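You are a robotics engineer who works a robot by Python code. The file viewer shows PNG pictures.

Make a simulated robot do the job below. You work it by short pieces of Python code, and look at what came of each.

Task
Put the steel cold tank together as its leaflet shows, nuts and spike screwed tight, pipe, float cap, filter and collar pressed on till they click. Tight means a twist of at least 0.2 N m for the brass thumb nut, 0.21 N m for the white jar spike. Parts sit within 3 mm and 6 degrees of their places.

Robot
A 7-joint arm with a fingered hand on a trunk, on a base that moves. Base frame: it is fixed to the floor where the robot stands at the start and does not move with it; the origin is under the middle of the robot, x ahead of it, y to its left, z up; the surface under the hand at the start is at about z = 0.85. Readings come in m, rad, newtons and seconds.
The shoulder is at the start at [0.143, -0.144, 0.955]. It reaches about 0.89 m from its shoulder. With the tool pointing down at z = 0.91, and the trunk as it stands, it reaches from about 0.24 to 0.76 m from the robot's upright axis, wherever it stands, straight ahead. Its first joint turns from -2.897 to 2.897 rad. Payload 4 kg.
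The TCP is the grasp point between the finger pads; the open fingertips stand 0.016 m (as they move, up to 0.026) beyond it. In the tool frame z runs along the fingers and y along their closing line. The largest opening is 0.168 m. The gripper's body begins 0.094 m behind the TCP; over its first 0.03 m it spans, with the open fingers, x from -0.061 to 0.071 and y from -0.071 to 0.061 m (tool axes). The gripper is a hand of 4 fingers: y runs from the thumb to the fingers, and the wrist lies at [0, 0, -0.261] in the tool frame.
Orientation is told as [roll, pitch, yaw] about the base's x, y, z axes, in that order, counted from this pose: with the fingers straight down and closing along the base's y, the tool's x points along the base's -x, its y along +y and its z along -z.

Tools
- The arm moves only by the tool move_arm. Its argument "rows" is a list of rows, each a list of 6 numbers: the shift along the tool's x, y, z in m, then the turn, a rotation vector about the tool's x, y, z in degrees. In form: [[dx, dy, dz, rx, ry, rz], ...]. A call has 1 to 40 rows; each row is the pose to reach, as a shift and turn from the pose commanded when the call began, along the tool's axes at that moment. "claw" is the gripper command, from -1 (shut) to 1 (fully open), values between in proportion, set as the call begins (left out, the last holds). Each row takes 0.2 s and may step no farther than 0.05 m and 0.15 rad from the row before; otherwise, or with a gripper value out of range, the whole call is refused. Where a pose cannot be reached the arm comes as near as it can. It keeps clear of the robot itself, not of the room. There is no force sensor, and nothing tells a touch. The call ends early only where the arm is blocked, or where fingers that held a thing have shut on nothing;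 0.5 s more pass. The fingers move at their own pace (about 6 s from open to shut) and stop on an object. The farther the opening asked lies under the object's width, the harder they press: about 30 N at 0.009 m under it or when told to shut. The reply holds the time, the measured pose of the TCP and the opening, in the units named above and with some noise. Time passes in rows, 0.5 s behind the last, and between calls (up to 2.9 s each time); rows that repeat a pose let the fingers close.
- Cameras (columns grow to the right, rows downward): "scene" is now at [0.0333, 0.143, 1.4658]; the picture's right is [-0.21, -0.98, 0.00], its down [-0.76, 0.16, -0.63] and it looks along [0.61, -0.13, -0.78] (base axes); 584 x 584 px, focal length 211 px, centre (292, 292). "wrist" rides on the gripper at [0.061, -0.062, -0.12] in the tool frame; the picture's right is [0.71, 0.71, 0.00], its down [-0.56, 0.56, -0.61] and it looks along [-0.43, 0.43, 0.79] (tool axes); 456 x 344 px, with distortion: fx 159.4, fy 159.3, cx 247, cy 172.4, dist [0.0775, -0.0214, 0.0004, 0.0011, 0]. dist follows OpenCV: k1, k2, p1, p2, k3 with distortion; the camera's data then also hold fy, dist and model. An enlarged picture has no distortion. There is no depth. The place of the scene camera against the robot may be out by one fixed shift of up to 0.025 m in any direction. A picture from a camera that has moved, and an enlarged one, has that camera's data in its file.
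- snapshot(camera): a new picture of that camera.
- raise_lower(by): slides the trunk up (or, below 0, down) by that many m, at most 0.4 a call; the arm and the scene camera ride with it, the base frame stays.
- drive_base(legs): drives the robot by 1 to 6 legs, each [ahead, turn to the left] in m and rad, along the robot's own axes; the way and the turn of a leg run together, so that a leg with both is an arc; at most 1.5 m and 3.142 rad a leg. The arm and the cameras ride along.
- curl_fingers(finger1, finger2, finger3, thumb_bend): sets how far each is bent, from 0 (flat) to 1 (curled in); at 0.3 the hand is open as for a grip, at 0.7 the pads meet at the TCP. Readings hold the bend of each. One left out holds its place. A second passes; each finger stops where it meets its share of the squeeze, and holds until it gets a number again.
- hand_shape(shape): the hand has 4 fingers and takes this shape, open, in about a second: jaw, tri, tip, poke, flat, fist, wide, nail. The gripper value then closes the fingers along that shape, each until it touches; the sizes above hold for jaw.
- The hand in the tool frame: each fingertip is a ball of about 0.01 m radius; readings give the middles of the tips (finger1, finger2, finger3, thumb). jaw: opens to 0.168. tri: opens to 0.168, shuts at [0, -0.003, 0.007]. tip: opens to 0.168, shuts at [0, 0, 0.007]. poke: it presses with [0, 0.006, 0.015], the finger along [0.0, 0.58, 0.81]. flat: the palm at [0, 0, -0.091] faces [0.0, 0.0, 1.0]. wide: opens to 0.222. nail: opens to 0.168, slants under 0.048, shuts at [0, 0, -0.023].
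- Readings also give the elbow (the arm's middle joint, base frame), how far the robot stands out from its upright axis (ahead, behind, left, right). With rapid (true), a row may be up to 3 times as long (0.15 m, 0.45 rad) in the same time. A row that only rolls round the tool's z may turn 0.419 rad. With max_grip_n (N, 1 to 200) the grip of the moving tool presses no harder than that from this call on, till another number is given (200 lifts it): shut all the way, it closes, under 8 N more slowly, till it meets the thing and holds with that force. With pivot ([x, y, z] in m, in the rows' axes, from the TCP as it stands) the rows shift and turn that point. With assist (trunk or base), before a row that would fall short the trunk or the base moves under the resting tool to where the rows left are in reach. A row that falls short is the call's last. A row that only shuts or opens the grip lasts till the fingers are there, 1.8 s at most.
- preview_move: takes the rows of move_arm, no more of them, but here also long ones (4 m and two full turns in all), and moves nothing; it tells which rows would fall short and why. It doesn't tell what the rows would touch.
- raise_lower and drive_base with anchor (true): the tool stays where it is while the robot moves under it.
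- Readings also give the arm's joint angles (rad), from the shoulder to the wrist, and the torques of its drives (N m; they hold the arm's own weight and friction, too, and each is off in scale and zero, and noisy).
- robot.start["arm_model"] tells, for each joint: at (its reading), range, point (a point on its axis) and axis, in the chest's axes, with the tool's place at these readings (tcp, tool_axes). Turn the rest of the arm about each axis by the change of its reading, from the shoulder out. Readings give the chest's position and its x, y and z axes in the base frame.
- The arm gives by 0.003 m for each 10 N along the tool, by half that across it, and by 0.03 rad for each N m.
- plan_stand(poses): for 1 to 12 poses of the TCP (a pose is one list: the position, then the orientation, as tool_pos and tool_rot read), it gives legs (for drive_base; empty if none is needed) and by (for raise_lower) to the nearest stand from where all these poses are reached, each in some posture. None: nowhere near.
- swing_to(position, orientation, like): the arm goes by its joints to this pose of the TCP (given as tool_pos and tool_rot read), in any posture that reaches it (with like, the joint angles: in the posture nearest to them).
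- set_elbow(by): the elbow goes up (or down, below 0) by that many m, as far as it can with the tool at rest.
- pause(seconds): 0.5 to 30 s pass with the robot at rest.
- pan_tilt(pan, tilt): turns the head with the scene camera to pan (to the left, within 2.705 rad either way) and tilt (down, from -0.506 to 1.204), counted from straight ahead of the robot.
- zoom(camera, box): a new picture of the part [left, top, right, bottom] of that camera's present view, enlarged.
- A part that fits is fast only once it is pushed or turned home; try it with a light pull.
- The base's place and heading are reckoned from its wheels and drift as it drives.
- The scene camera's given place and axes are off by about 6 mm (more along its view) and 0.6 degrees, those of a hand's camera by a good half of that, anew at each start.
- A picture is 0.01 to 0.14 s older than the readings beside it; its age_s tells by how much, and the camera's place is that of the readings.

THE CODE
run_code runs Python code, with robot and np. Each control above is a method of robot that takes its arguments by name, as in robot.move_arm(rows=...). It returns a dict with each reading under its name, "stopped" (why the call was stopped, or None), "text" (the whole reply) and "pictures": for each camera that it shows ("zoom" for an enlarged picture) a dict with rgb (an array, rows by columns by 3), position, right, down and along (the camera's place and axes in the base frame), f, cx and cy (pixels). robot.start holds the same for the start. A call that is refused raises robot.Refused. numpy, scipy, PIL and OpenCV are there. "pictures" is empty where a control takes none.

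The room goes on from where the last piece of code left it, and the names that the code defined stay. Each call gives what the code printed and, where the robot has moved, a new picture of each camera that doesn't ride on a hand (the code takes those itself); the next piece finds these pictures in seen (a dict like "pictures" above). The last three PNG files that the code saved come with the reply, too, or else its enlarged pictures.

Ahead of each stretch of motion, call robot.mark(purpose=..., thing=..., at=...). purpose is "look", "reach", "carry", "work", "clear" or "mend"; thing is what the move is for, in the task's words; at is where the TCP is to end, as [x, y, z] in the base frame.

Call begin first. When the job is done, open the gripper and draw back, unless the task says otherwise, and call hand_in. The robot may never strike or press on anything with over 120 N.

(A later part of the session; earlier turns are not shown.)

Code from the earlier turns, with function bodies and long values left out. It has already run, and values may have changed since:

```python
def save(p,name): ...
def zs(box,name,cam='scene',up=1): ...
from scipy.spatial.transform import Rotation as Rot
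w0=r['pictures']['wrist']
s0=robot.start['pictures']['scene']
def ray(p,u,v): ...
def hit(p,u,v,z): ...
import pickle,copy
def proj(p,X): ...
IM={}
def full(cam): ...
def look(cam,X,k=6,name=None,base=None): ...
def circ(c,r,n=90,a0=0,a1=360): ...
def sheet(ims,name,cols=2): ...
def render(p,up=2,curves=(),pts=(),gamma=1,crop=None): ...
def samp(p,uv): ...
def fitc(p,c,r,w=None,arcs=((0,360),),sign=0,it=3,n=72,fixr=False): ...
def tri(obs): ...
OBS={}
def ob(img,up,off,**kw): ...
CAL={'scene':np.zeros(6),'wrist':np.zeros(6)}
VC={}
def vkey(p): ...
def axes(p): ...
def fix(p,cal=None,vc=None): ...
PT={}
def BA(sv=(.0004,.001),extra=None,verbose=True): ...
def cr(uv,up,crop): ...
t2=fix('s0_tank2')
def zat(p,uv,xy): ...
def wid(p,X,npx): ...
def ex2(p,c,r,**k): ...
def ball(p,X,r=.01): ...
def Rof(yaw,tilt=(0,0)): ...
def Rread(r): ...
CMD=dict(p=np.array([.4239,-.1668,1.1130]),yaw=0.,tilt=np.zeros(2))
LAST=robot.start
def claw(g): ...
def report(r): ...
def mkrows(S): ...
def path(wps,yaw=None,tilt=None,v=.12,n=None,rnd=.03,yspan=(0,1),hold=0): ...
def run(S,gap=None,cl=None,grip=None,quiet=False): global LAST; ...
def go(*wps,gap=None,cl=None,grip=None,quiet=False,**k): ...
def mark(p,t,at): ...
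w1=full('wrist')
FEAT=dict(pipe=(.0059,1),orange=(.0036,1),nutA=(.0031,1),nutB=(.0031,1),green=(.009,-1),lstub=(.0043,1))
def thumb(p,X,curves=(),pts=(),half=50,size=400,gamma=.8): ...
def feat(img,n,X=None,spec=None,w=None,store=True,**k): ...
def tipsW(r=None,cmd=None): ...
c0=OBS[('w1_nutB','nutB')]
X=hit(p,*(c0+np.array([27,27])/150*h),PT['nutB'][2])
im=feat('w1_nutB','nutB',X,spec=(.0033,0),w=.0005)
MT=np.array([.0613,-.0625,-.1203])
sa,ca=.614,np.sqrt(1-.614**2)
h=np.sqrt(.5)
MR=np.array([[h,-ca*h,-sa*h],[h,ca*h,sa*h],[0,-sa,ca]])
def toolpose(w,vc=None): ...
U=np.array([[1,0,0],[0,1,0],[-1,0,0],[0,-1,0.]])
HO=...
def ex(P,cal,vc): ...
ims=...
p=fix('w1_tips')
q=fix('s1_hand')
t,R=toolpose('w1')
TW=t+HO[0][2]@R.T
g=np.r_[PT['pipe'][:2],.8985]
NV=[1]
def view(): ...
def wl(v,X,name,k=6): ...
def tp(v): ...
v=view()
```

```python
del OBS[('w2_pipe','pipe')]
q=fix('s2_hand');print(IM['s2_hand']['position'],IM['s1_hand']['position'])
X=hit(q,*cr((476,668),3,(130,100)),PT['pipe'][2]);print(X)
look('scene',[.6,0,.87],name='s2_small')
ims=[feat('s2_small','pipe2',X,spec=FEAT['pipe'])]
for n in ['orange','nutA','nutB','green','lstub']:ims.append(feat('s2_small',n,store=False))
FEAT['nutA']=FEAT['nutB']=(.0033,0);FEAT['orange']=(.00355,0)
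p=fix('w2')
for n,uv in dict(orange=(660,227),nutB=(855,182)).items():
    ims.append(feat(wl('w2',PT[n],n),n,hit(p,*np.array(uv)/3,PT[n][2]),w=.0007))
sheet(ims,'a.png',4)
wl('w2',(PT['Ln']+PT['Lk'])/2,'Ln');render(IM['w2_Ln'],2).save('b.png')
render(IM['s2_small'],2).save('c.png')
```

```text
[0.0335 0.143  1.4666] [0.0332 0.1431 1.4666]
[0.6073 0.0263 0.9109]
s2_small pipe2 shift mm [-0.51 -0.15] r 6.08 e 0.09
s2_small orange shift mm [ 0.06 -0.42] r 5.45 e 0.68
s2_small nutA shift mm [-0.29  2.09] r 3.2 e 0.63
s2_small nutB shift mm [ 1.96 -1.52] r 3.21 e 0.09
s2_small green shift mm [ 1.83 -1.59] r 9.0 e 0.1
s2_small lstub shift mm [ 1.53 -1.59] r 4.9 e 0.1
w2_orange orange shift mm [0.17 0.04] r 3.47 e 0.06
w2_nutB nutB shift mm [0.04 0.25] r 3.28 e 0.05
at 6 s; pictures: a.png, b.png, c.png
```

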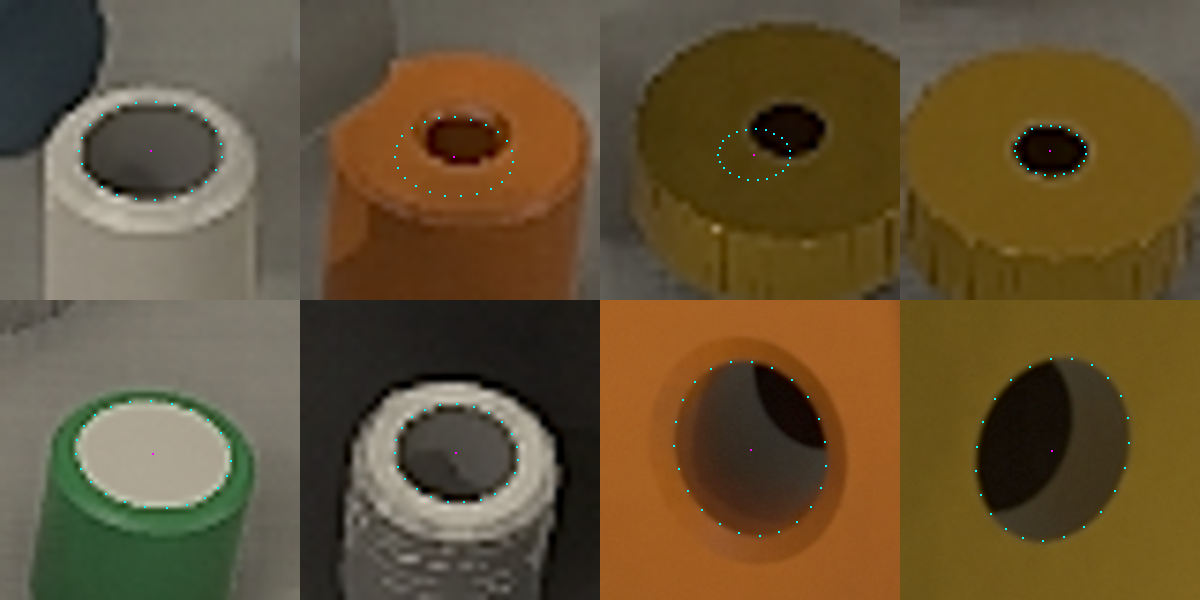

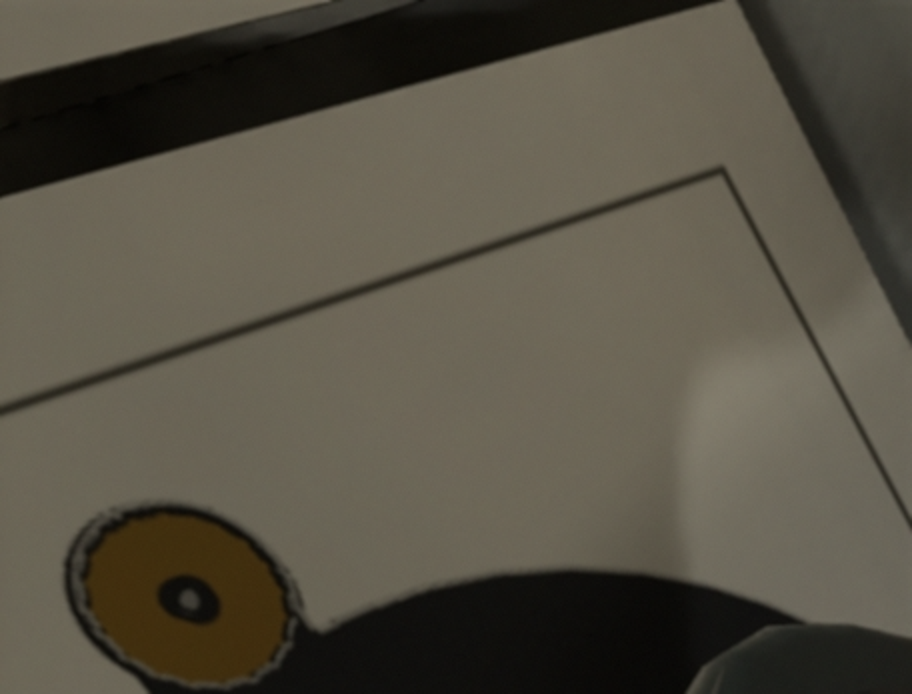

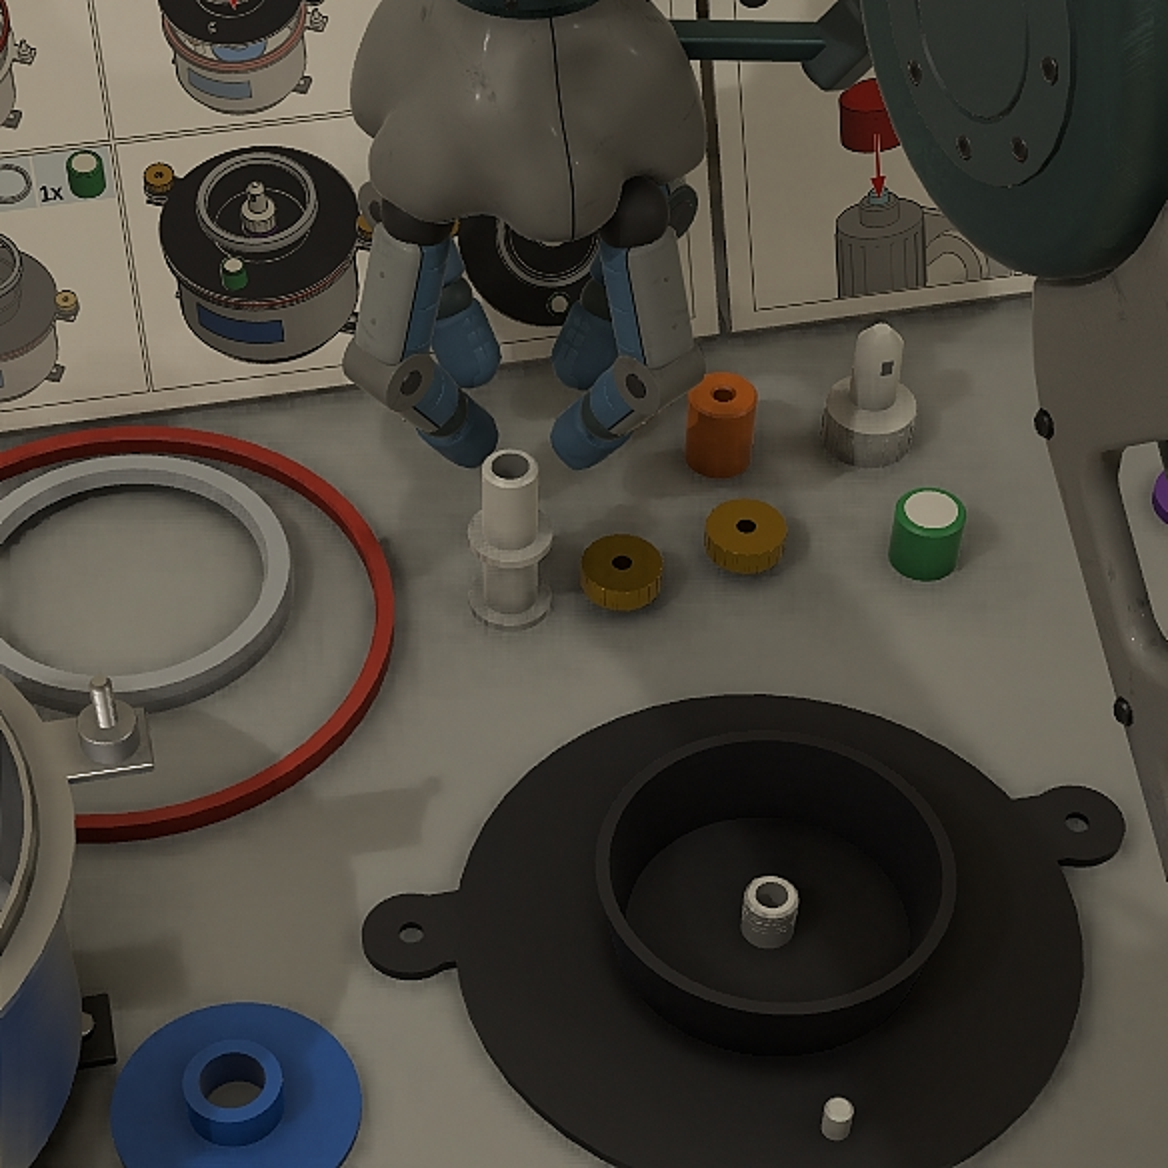

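```python
S0={k:IM['s0_small'][k].copy() for k in ['position','right','down','along']}
def sl(X,name,k=6):
    p=look('scene',X,k=k,name=name,base=s0);p['given']=p['position'].copy()
    if np.linalg.norm(p['position']-S0['position'])>.003:print('SCENE CAMERA MOVED',p['position'])
    else:p.update(S0)
    return name
for n in ['s1_hand','s2_hand','s2_small']:IM[n].update(S0)
for n in ['orange','nutA','nutB','green','lstub']:feat('s2_small',n,store=False)
ob('w2_Ln',2,(0,0),Ln=(189.5,599.5),Lk=(722,169))
HO.append(('s2_hand','w2',U*.0262+[0,0,.006],np.array([(591,620),(406,619),(412,500),(592,504)])/3+[130,100],1.2))
BA(extra=ex,sv=(.0005,.0007));tp('w1');tp('w2');print(np.round(ex(PT,CAL,VC),1))
PT['pipe2']=hit(fix('s2_small'),*OBS[('s2_small','pipe2')],PT['pipe'][2]);print(PT['pipe2'])
```

```text
s2_small orange shift mm [-1.16  0.07] r 3.48 e 0.2
s2_small nutA shift mm [-0.84  0.02] r 3.25 e 0.1
s2_small nutB shift mm [-1.02  0.16] r 3.21 e 0.07
s2_small green shift mm [-1.13  0.31] r 8.96 e 0.1
s2_small lstub shift mm [-0.8  -0.19] r 4.89 e 0.1
scene [ 2.3369 10.5776 -7.4585  0.8677 -6.7846 -4.1261] +- [2.3 2.2 1.7 2.8 2.9 2.6]
wrist [3.9752 1.1912 3.0039 0.4218 1.4926 0.8884] +- [0.5 0.5 0.6 1.9 2.1 3. ]
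scene [0.0333 0.143  1.4658] [-0.01  0.   -0.    0.01 -0.01  0.04]
wrist [ 0.3631 -0.2306  1.2326] [ 0.33  0.41 -0.    0.17 -0.02  0.53]
wrist [ 0.6362 -0.0866  1.1056] [-0.04  0.34 -0.97 -0.11  0.06 -0.3 ]
wrist [ 0.6403 -0.0738  1.017 ] [-0.28 -0.97  0.98 -0.06 -0.15 -0.13]
Lc [ 0.7409 -0.0157  0.894 ] [1.  0.7 1.1] res [0.2, 0.2]
Lf [ 0.728  -0.0155  0.8709] [1.  0.7 1.1] res [0.1, 0.1]
Lk [ 0.722  -0.0652  0.8611] [0.8 0.6 1.2] res [0.2, 0.2, 0.2]
Ln [ 0.7443 -0.0536  0.9   ] [0.8 0.7 1. ] res [0.3, 0.5, 0.1, 0.2]
blue [0.4222 0.1451 0.8656] [0.7 0.8 1. ] res [0.0, 0.0]
earL [0.4714 0.0853 0.8538] [0.6 0.7 0.9] res [0.9, 0.2, 0.3]
earR [ 0.472  -0.1257  0.8534] [0.8 0.7 0.9] res [0.5, 0.4]
green [ 0.5977 -0.1154  0.8712] [0.8 0.6 1. ] res [0.3, 0.2]
lstub [ 0.4521 -0.0201  0.8694] [0.6 0.7 0.8] res [0.5, 0.5, 0.1]
nutA [ 0.6018 -0.0097  0.8635] [0.6 0.6 0.8] res [0.3, 0.1, 0.1, 0.1]
nutB [ 0.6103 -0.0549  0.8634] [0.6 0.6 0.8] res [0.3, 0.1, 0.2, 0.1]
orange [ 0.6598 -0.0587  0.8784] [0.6 0.6 0.9] res [0.3, 0.2, 0.5, 0.3]
pipe [0.6594 0.01   0.9117] [0.6 0.6 0.8] res [0.3, 0.2, 0.1]
purple [ 0.6034 -0.2189  0.8519] [1.2 0.7 1.4] res [0.5, 0.3]
studR [0.4773 0.1623 0.9783] [0.8 0.7 0.8] res [0.1, 0.0]
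vent [ 0.379  -0.0205  0.8638] [0.7 0.8 0.9] res [0.1, 0.1]
yellow [ 0.6019 -0.2732  0.8592] [1.4 0.8 1.6] res [0.1, 0.1]
Traceback (most recent call last):
  File "code16", line 12, in <module>
    BA(extra=ex,sv=(.0005,.0007));tp('w1');tp('w2');print(np.round(ex(PT,CAL,VC),1))
                                  ~~^^^^^^
  File "code14", line 15, in tp
    t,R=toolpose(v);c=IM[v]['cmd'];print(v,'tool',t,'minus cmd mm',np.round((t-c['p'])*1e3,2),'rot mrad',np.round(Rot.from_matrix(R@Rof(c['yaw'],c['tilt']).T).as_rotvec()*1e3,1));return t,R
                      ~~~~~^^^^^^^
KeyError: 'cmd'
at 6 s; pictures: none, as the robot has not moved
```

```python
def vkey(p): return (p['cam'],)+tuple(np.round(np.r_[p['position'],p['along']],4))+(p.get('vid',0),)
def sl(X,name,k=6):
    name='s%d_%s'%(NV[0],name);p=look('scene',X,k=k,name=name,base=s0);p['given']=p['position'].copy();p['vid']=NV[0]
    if np.linalg.norm(p['position']-S0['position'])>.004:print('SCENE CAMERA MOVED',p['position'])
    else:p.update(S0)
    return name
VC.clear()
IM['s1_hand']['vid']=1;IM['s2_hand']['vid']=IM['s2_small']['vid']=2
IM['w1']['cmd']=dict(p=np.array([.6552,-.0014,.985]),yaw=32,tilt=np.zeros(2));IM['w0']['cmd']=dict(p=np.array([.4241,-.1682,1.113]),yaw=0,tilt=np.zeros(2))
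for n in ['orange','nutA','nutB','green','lstub']:feat('s2_small',n)
for n in ['orange','nutA','nutB','green','pipe']:feat('s1_hand',n)
SV=(.0007,.001)
BA(extra=ex,sv=SV,verbose=False);tp('w0');tp('w1');t,R=tp('w2');print(np.round(ex(PT,CAL,VC),1),CAL)
PT['pipe2']=hit(fix('s2_small'),*OBS[('s2_small','pipe2')],PT['pipe'][2]);print(PT['pipe2'])
g=np.r_[PT['pipe2'][:2]-(t-CMD['p'])[:2],.8995]
assert np.linalg.norm(g[:2]-[.605,.028])<.003
mark('mend','pipe',g)
go(CMD['p']+[0,0,.05],g+[0,0,.05],g,n=14,rnd=.018)
v=view();tp(v)
render(fix(v),3,pts=proj(fix(v),list(PT.values()))).save('a.png')
render(IM[wl(v,CMD['p'],'tips',3.5)],2).save('b.png')
render(IM[sl(CMD['p'],'hand')],3,crop=(130,100,450,400)).save('c.png')
```

```text
s2_small orange shift mm [-1.23 -0.03] r 3.48 e 0.2
s2_small nutA shift mm [-0.87 -0.02] r 3.26 e 0.1
s2_small nutB shift mm [-1.03  0.12] r 3.21 e 0.08
s2_small green shift mm [-1.15  0.28] r 8.97 e 0.1
s2_small lstub shift mm [-0.74 -0.14] r 4.89 e 0.1
s1_hand orange shift mm [-1.23  0.06] r 3.51 e 0.11
s1_hand nutA shift mm [-0.87  0.03] r 3.18 e 0.09
s1_hand nutB shift mm [-1.07  0.15] r 3.16 e 0.08
s1_hand green shift mm [-1.14  0.29] r 8.99 e 0.09
s1_hand pipe shift mm [-1.26  0.07] r 6.07 e 0.07
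w0 tool [ 0.4253 -0.1675  1.1122] minus cmd mm [ 1.19  0.72 -0.8 ] rot mrad [-0.4 -0.8 -0.8]
w1 tool [ 0.6549 -0.0009  0.9844] minus cmd mm [-0.28  0.49 -0.64] rot mrad [-0.8 -1.1  1.3]
w2 tool [0.6585 0.0104 0.8977] minus cmd mm [-0.7   0.34 -0.78] rot mrad [-1.2  0.4  1.2]
[ 0.8  0.2 -0.1  1.4 -0.2 -0.9  0.1 -0.7  0.6  1.5 -0.  -2.5  1.2 -2.7  1.1  0.1 -0.5 -0.3 -0.3  0.  -0.1  0.1 -0.3  1.1 -1.6  0.1 -0.1 -0.8  0.7
 -0.6  1.3  0.1 -1.6 -0.4  3.4 -0.7  3.3  1.7 -1.6  1.1] {'scene': array([ 0.0014,  0.0095, -0.006 , -0.0001, -0.0055, -0.0042]), 'wrist': array([0.0041, 0.001 , 0.0036, 0.0014, 0.0013, 0.0018])}
[0.6046 0.0273 0.9112]
stopped: None | t 9.4 pos [0.6046, 0.0274, 0.8988] rot [-0.002, 0.001, 0.56] err mm [-0.7  0.4 -0.7] gap 0.0353
  tips [[0.0259, -0.0003, 0.0061], [-0.0006, 0.0259, 0.0056], [-0.0265, -0.0003, 0.0057], [0.0003, -0.0266, 0.0062]] bend [0.62, 0.62, 0.62, 0.62]
  q [0.677, -0.984, 0.511, 1.487, 0.003, 1.143, -1.826] tau [1.1, -0.54, -16.75, -5.26, -0.18, 0.02, 0.08] chest [0.0011, 0.0009, 1.0344]
w3 tool [0.6042 0.027  0.8977] minus cmd mm [-1.1   0.01 -1.76] rot mrad [-0.9 -0.7  2.1]
at 9 s; pictures: scene, a.png, b.png, c.png
```

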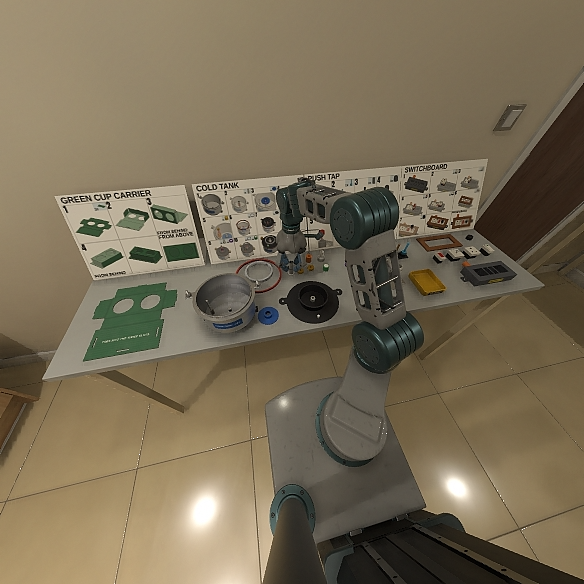

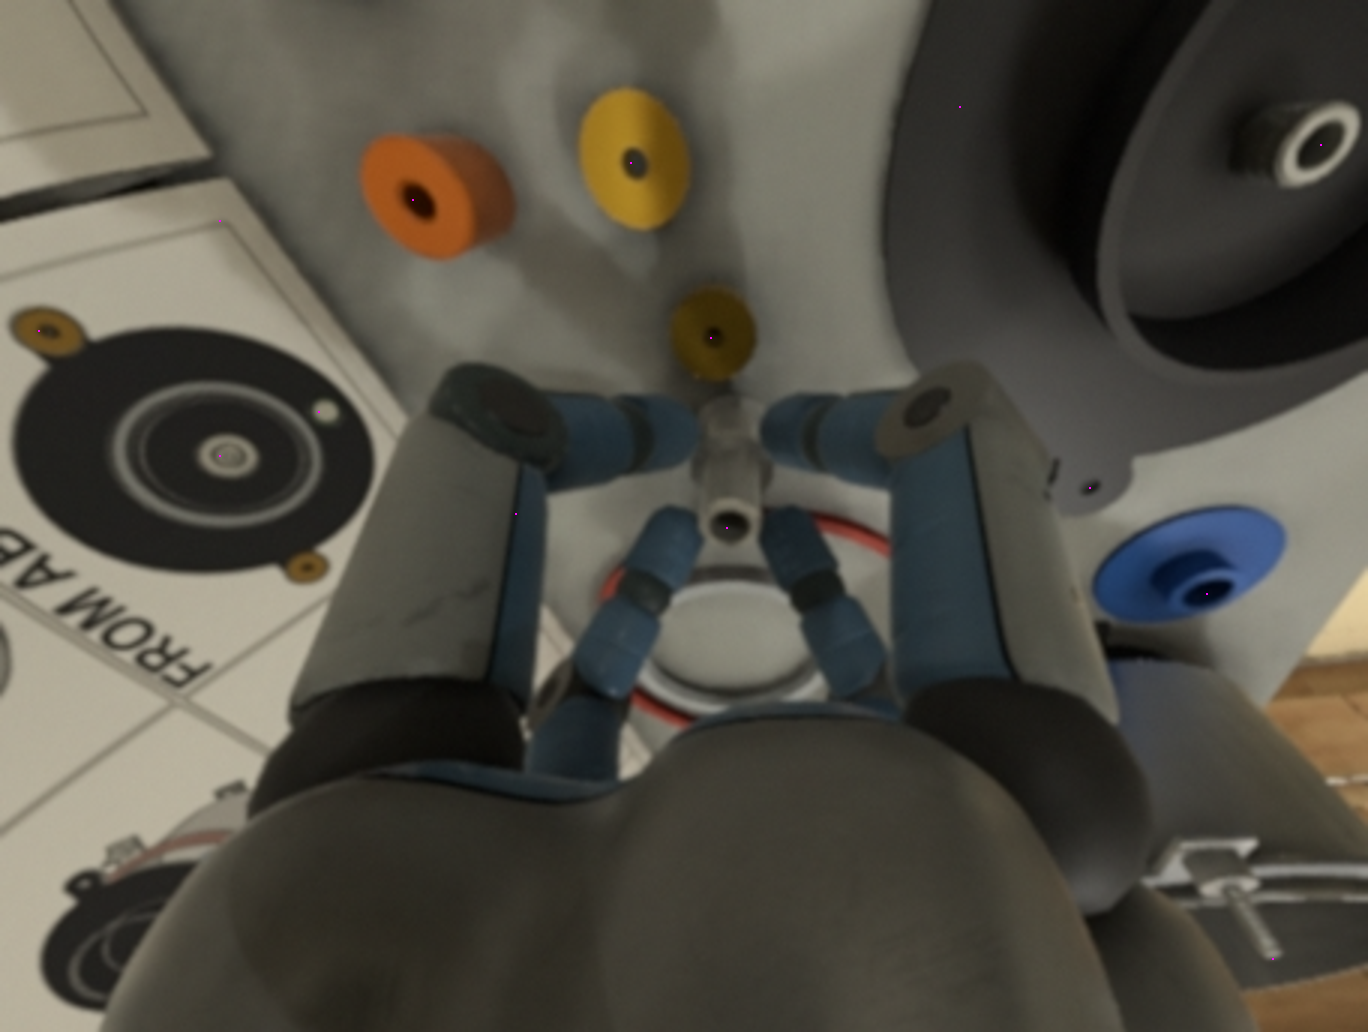

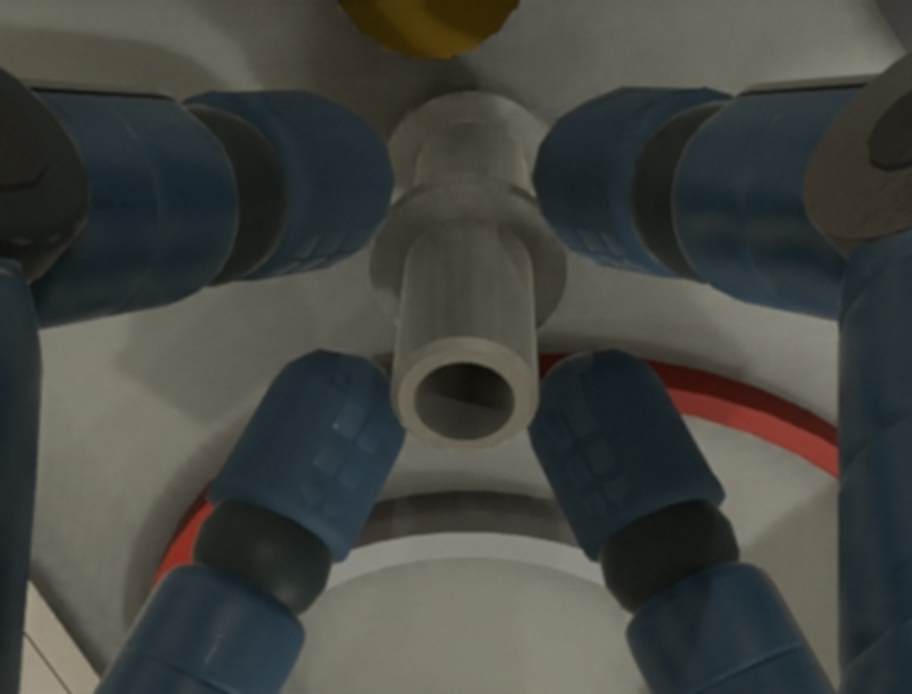

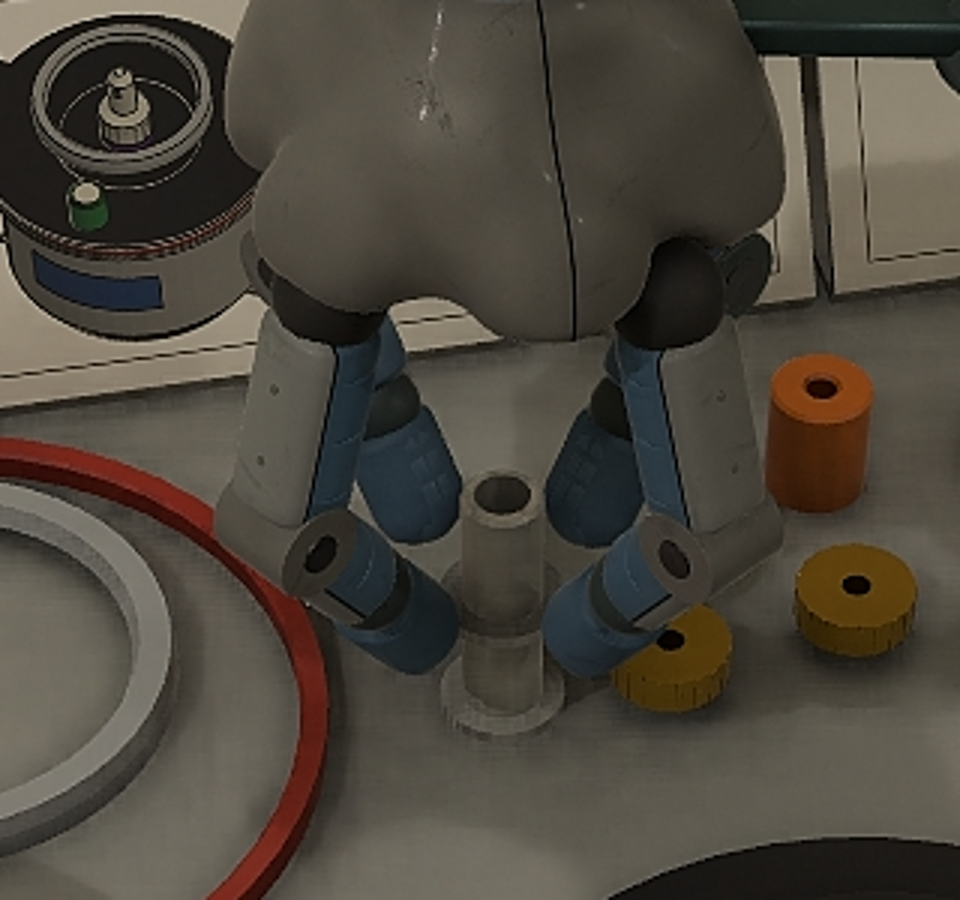

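```python
def coarse(p,X,r,sg,rng=.003,arcs=((0,360),)):
    px=np.linalg.norm(X-p['position'])/p['f'];d=max(1.5*px,.0003)
    t=np.radians(np.concatenate([np.linspace(a,b,max(4,int(36*(b-a)/360)),endpoint=False) for a,b in arcs]));u=np.stack([np.cos(t),np.sin(t),0*t],1)
    s=np.arange(-rng,rng+1e-9,max(d*.6,rng/25));G=np.array([[a,b,0] for a in s for b in s])
    A=samp(p,proj(p,(X+G[:,None]+u*(r+d)).reshape(-1,3)));B=samp(p,proj(p,(X+G[:,None]+u*(r-d)).reshape(-1,3)))
    m=np.linalg.norm(A-B,axis=1) if sg==0 else np.maximum(sg*(A-B).sum(1),0)
    m=np.sqrt(np.nan_to_num(m)).reshape(len(G),-1).mean(1);return X+G[np.argmax(m)]
def af(img,n,X=None,spec=None,rng=.003,arcs=((0,360),),**k):
    p=fix(img);X=np.array(PT[n] if X is None else X,float);spec=spec or FEAT[n];px=np.linalg.norm(X-p['position'])/p['f']
    X2=coarse(p,X,*spec,rng,arcs);print('  coarse',np.round((X2-X)[:2]*1e3,1),end=' ')
    return feat(img,n,X2,spec,w=k.pop('w',max(.0006,2*px)),arcs=arcs,**k)
ims=[af(wl(v,PT[n],n),n) for n in ['nutA','nutB','lstub','blue']]
FEAT['pipe2']=FEAT['pipe'];FEAT['studR']=FEAT['studL']=(.002,0)
ims+=[af(wl(v,PT[n],n),n) for n in ['pipe2','studR']]
ims+=[af('s3_hand',n) for n in ['pipe2','nutB','green','lstub']]
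sheet(ims,'a.png',5)
def shut(n=1,grip=None,gap=None):
    S=np.repeat(np.r_[CMD['p'],CMD['yaw'],CMD['tilt']][None],n,0);return run(S,cl=-1 if gap is None else claw(gap),grip=grip)
mark('reach','pipe',CMD['p'])
shut()
v=view();tp(v)
render(IM[wl(v,CMD['p'],'tips',3.5)],2).save('b.png')
render(IM[sl(CMD['p'],'hand')],3,crop=(130,100,450,400)).save('c.png')
```

```text
coarse [-0.7  0.1] w3_nutA nutA shift mm [-0.02  0.02] r 3.32 e 0.23
  coarse [-0.7  0.4] w3_nutB nutB shift mm [ 0.03 -0.06] r 3.29 e 0.03
  coarse [0.2 0.1] w3_lstub lstub shift mm [-0.1   0.01] r 4.88 e 0.05
  coarse [ 0.2 -0.9] w3_blue blue shift mm [-0.1   0.02] r 9.25 e 0.08
  coarse [-0.7 -0.3] w3_pipe2 pipe2 shift mm [-0.02 -0.07] r 5.99 e 0.06
  coarse [ 2.7 -1.7] w3_studR studR shift mm [0.16 0.39] r 2.07 e 0.6
  coarse [ 0.5 -0.1] s3_hand pipe2 shift mm [ 0.05 -0.08] r 6.06 e 0.1
  coarse [ 0.1 -0.5] s3_hand nutB shift mm [0.26 0.33] r 3.17 e 0.08
  coarse [ 0.1 -0.5] s3_hand green shift mm [0.23 0.28] r 8.97 e 0.1
  coarse [ 0.2 -0.9] s3_hand lstub shift mm [0.08 0.54] r 4.9 e 0.08
stopped: None | t 10.9 pos [0.6046, 0.0274, 0.8988] rot [-0.002, 0.001, 0.56] err mm [-0.7  0.4 -0.7] gap 0.0163
  tips [[0.0143, -0.0001, 0.0056], [0.0005, 0.0151, 0.0063], [-0.0145, 0.0, 0.0057], [-0.0001, -0.0139, 0.0052]] bend [0.68, 0.67, 0.68, 0.66]
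  q [0.677, -0.984, 0.511, 1.487, 0.003, 1.143, -1.826] tau [0.85, -0.36, -16.85, -5.47, -0.14, 0.05, 0.07] chest [0.001, 0.0009, 1.0344]
w4 tool [0.6041 0.027  0.8978] minus cmd mm [-1.13  0.01 -1.65] rot mrad [-0.9 -1.2  2. ]
at 11 s; pictures: scene, a.png, b.png, c.png
```

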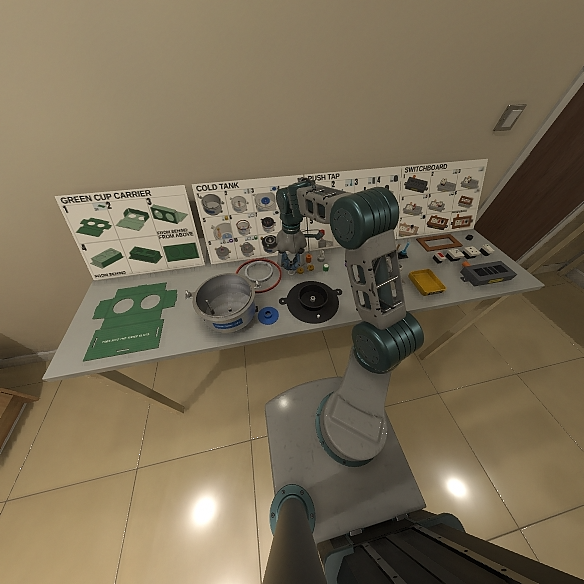

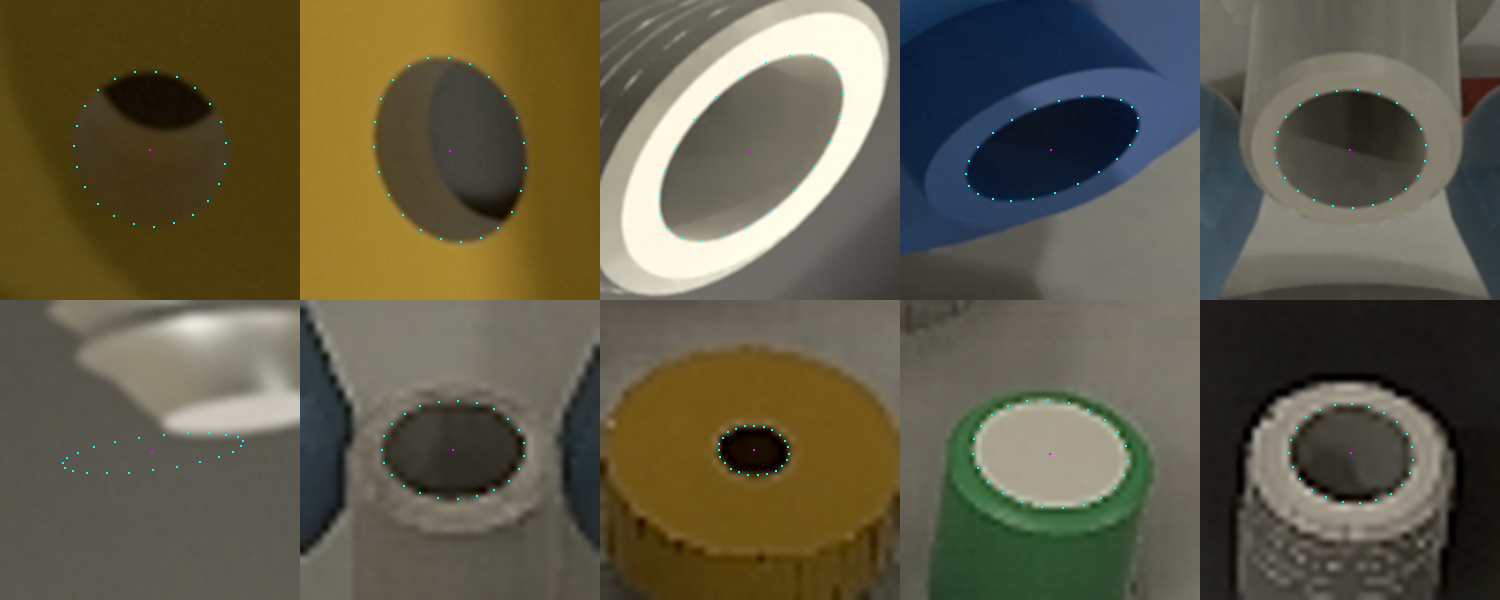

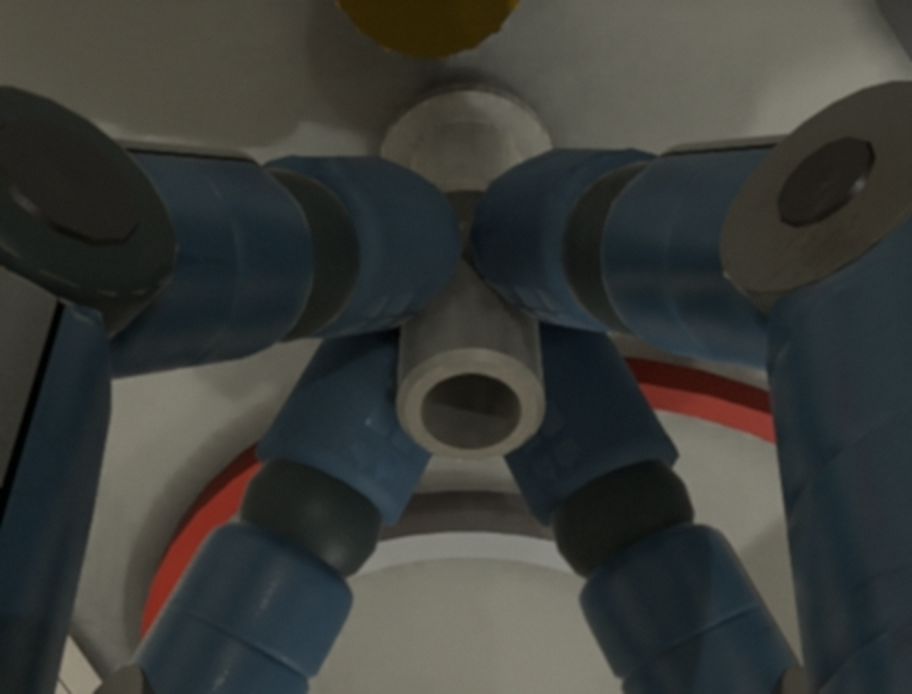

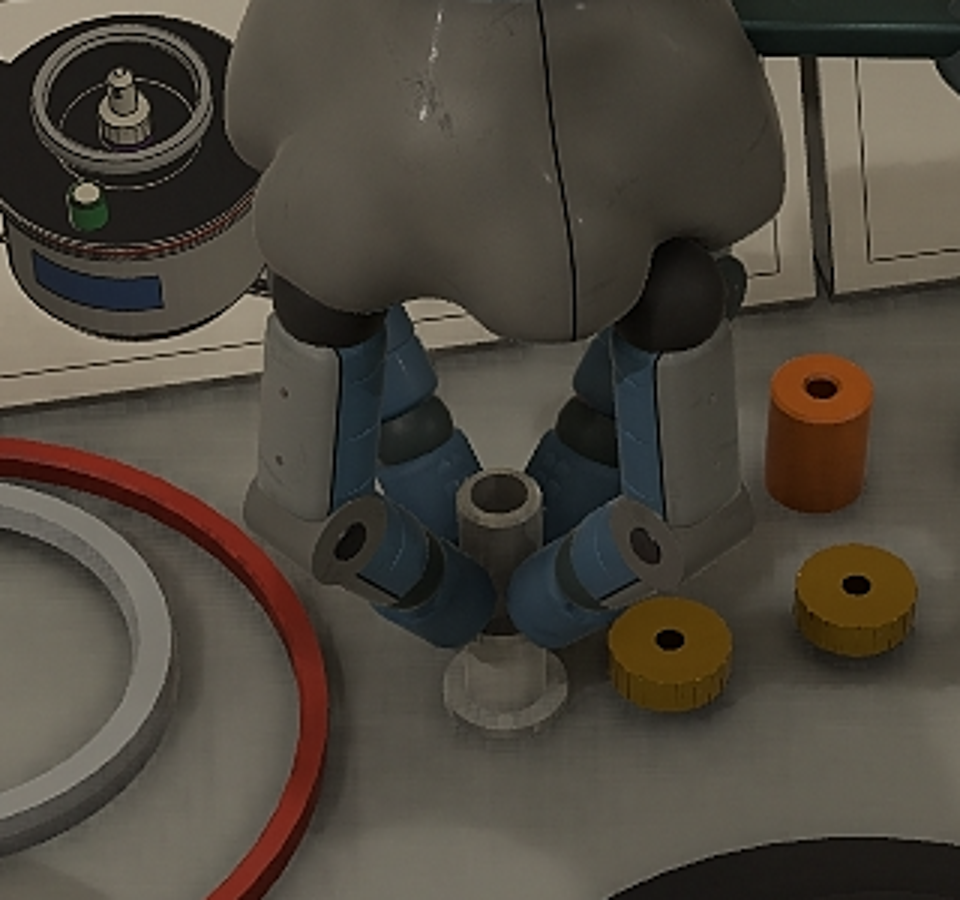

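```python
del OBS[('w3_studR','studR')]
wl('w4',CMD['p']-[0,0,.015],'pipe')
TC=np.array([.4577,.2678])
mark('carry','pipe',[*TC,.915])
go(CMD['p']+[0,0,.16],[*TC,1.06],[*TC,1.02],yaw=60,n=20,rnd=.06,yspan=(.15,.9))
v=view();tp(v)
render(fix(v),3,pts=proj(fix(v),list(PT.values()))).save('a.png')
render(IM[wl(v,CMD['p']-[0,0,.03],'tips',3.5)],2).save('b.png')
render(IM[sl(CMD['p']-[0,0,.07],'hand')],2).save('c.png')
```

```text
stopped: None | t 15.3 pos [0.4558, 0.2686, 1.019] rot [-0.001, 0.0, 1.042] err mm [-1.9  0.8 -1. ] gap 0.0169
  tips [[0.015, -0.0001, 0.0055], [0.0005, 0.0151, 0.0063], [-0.0131, -0.0006, 0.0043], [-0.0001, -0.0139, 0.0052]] bend [0.68, 0.68, 0.68, 0.66]
  q [0.251, -1.173, 0.255, 1.438, 0.007, 1.449, -1.7] tau [1.33, -0.58, -13.52, -5.53, -0.22, 0.03, 0.11] chest [0.001, 0.0009, 1.0344]
w5 tool [0.4565 0.2677 1.0185] minus cmd mm [-1.24 -0.07 -1.47] rot mrad [-0.8  0.  -4. ]
at 15 s; pictures: scene, a.png, b.png, c.png
```

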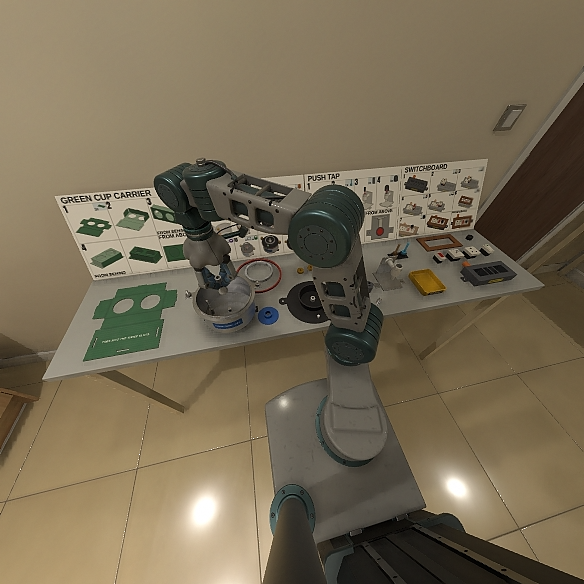

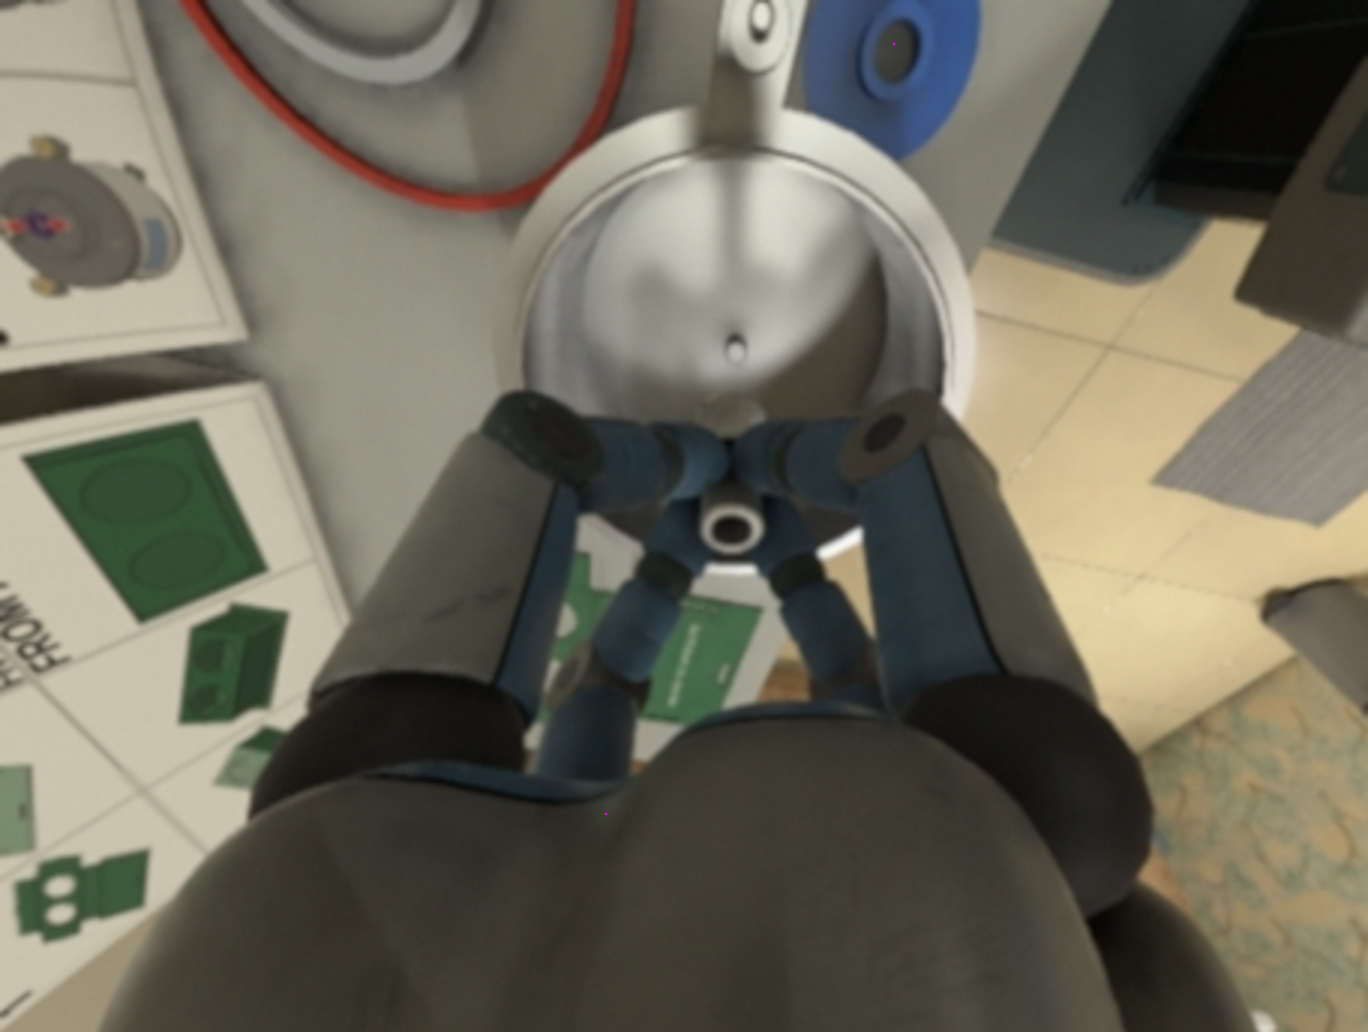

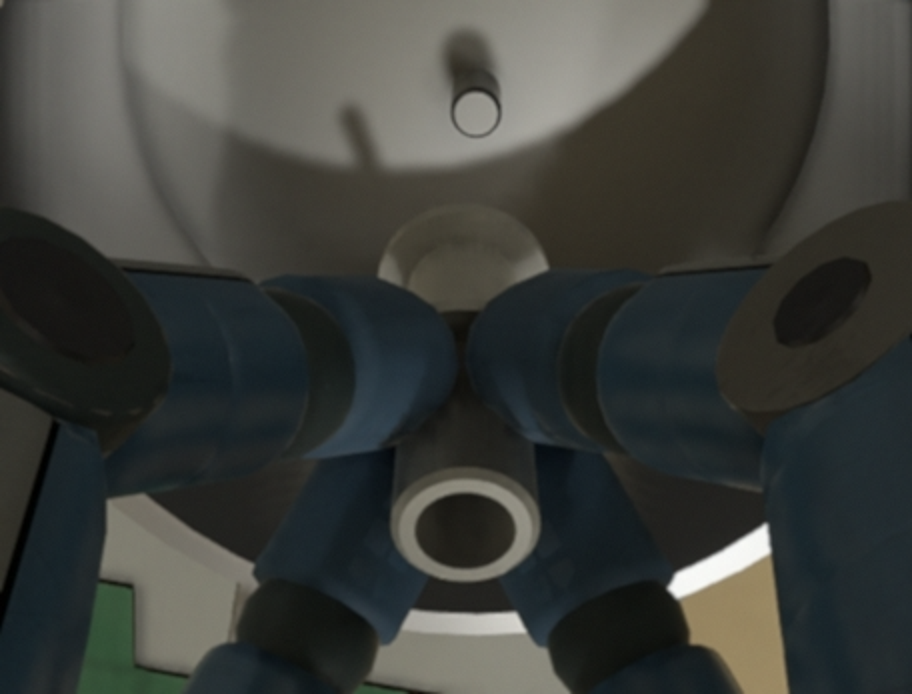

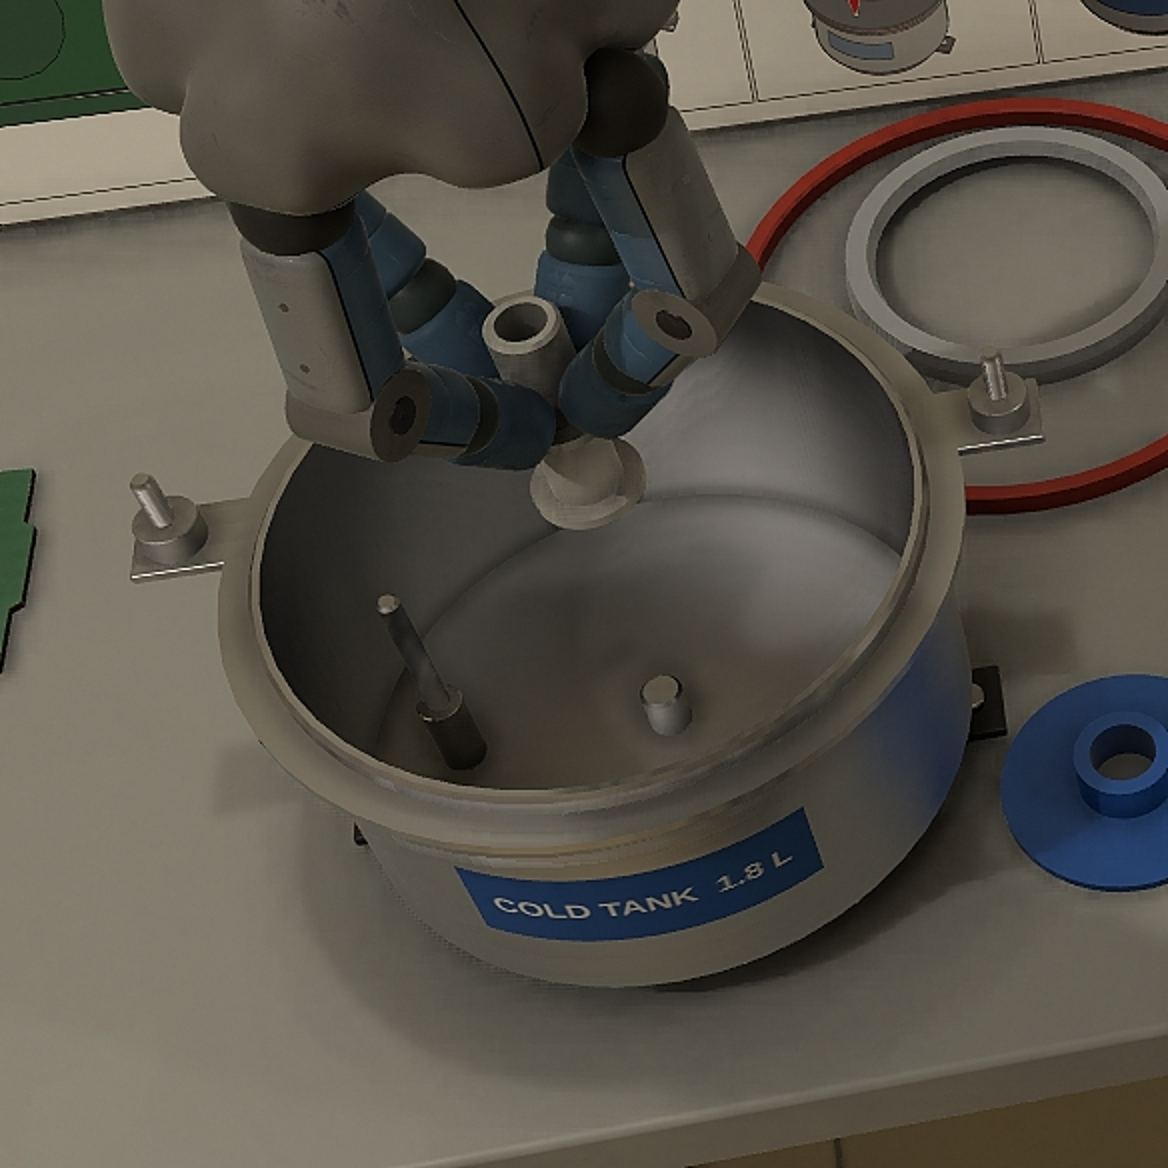

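```python
def xfer(ref,new,n,half=9,rng=5,thr=.75):
    a,b=IM[ref],IM[new];u=OBS[(ref,n)];k=b['f']/a['f'];u2=(u-[a['cx'],a['cy']])*k+[b['cx'],b['cy']]
    if min(u2)<half+rng or max(u2)>584-half-rng:return
    g=np.array([[i,j] for i in range(-half,half+1) for j in range(-half,half+1)],float)
    A=samp(a,u+g).ravel();A=(A-A.mean())/A.std()
    def sc(d):
        B=samp(b,u2+d+g*k).ravel();return -np.mean(A*(B-B.mean())/B.std())
    from scipy.optimize import minimize
    d=min((np.array([i,j],float) for i in range(-rng,rng+1) for j in range(-rng,rng+1)),key=sc)
    s=minimize(sc,d,method='Nelder-Mead',options=dict(initial_simplex=[d,d+[.4,0],d+[0,.4]],xatol=.01))
    print('xfer',n,np.round(s.x,2),round(-s.fun,2))
    if -s.fun>thr:OBS[(new,n)]=u2+s.x
REF=dict(studL='s0_tank2',rod='s0_tank2',stub='s0_tank2',studR='s0_tank',blue='s0_ring')
PT['stub']=tri([(fix('s0_tank2'),OBS[('s0_tank2','stub')]),(fix('w5_tips'),np.array([476,113])/2)])[0];print(PT['stub'])
FEAT['stub']=(.0048,-1)
ims=[af('s0_tank2','stub'),af(wl('w5',PT['stub'],'stub'),'stub'),af(wl('w5',PT['blue'],'blue'),'blue',spec=(.00925,0))]
for n in REF:xfer(REF[n],'s5_hand',n)
PT['h5top']=tri([(fix('s5_hand'),np.array([520,320])/2),(fix('w5_tips'),np.array([465,530])/2)])[0];print(PT['h5top'])
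wl('w5',CMD['p']-[0,0,.015],'pipe')
ims+=[af(i,'h5top',spec=FEAT['pipe']) for i in ['s5_hand','w5_pipe']]
PT['h5bot']=PT['h5top']-[0,0,.060]
ims+=[af('s5_hand','h5bot',spec=(.0138,0),arcs=((70,110),(280,350)),store=False),af('w5_pipe','h5bot',spec=(.0138,0),arcs=((200,370),),store=False)]
sheet(ims,'a.png',4)
wl('w5',PT['studR'],'studR')
sheet([render(IM['w5_studR'],2),render(IM['w5_pipe'],2,gamma=.7),thumb(fix('s5_hand'),PT['h5bot']+[0,0,.02],half=80,size=690,gamma=.7),render(IM['w3_tips'],4,gamma=.7,crop=(120,30,348,203))],'b.png')
```

```text
[0.455  0.2678 0.8864]
  coarse [-0.9 -0.4] s0_tank2 stub shift mm [0.7  0.09] r 4.72 e 0.11
  coarse [-0.   0.7] w5_stub stub shift mm [0.07 0.11] r 4.76 e 0.06
  coarse [-2.   1.8] w5_blue blue shift mm [-0.07 -0.04] r 9.38 e 0.04
xfer studL [0.22 0.41] 0.98
xfer rod [0.18 0.21] 0.97
xfer stub [0.23 0.15] 0.91
xfer studR [0.48 0.66] 0.84
xfer blue [-0.05  0.22] 1.0
[0.4561 0.2656 1.0355]
  coarse [-0.8 -0.3] s5_hand h5top shift mm [-0.17 -0.04] r 6.1 e 0.11
  coarse [-0.1  0.6] w5_pipe h5top shift mm [ 0.06 -0.12] r 5.8 e 0.37
  coarse [ 1.7 -0.2] s5_hand h5bot shift mm [-0.14 -0.33] r 13.99 e 0.17
  coarse [1.  0.2] w5_pipe h5bot shift mm [ 0.08 -0.35] r 13.53 e 0.12
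at 15 s; pictures: a.png, b.png
```

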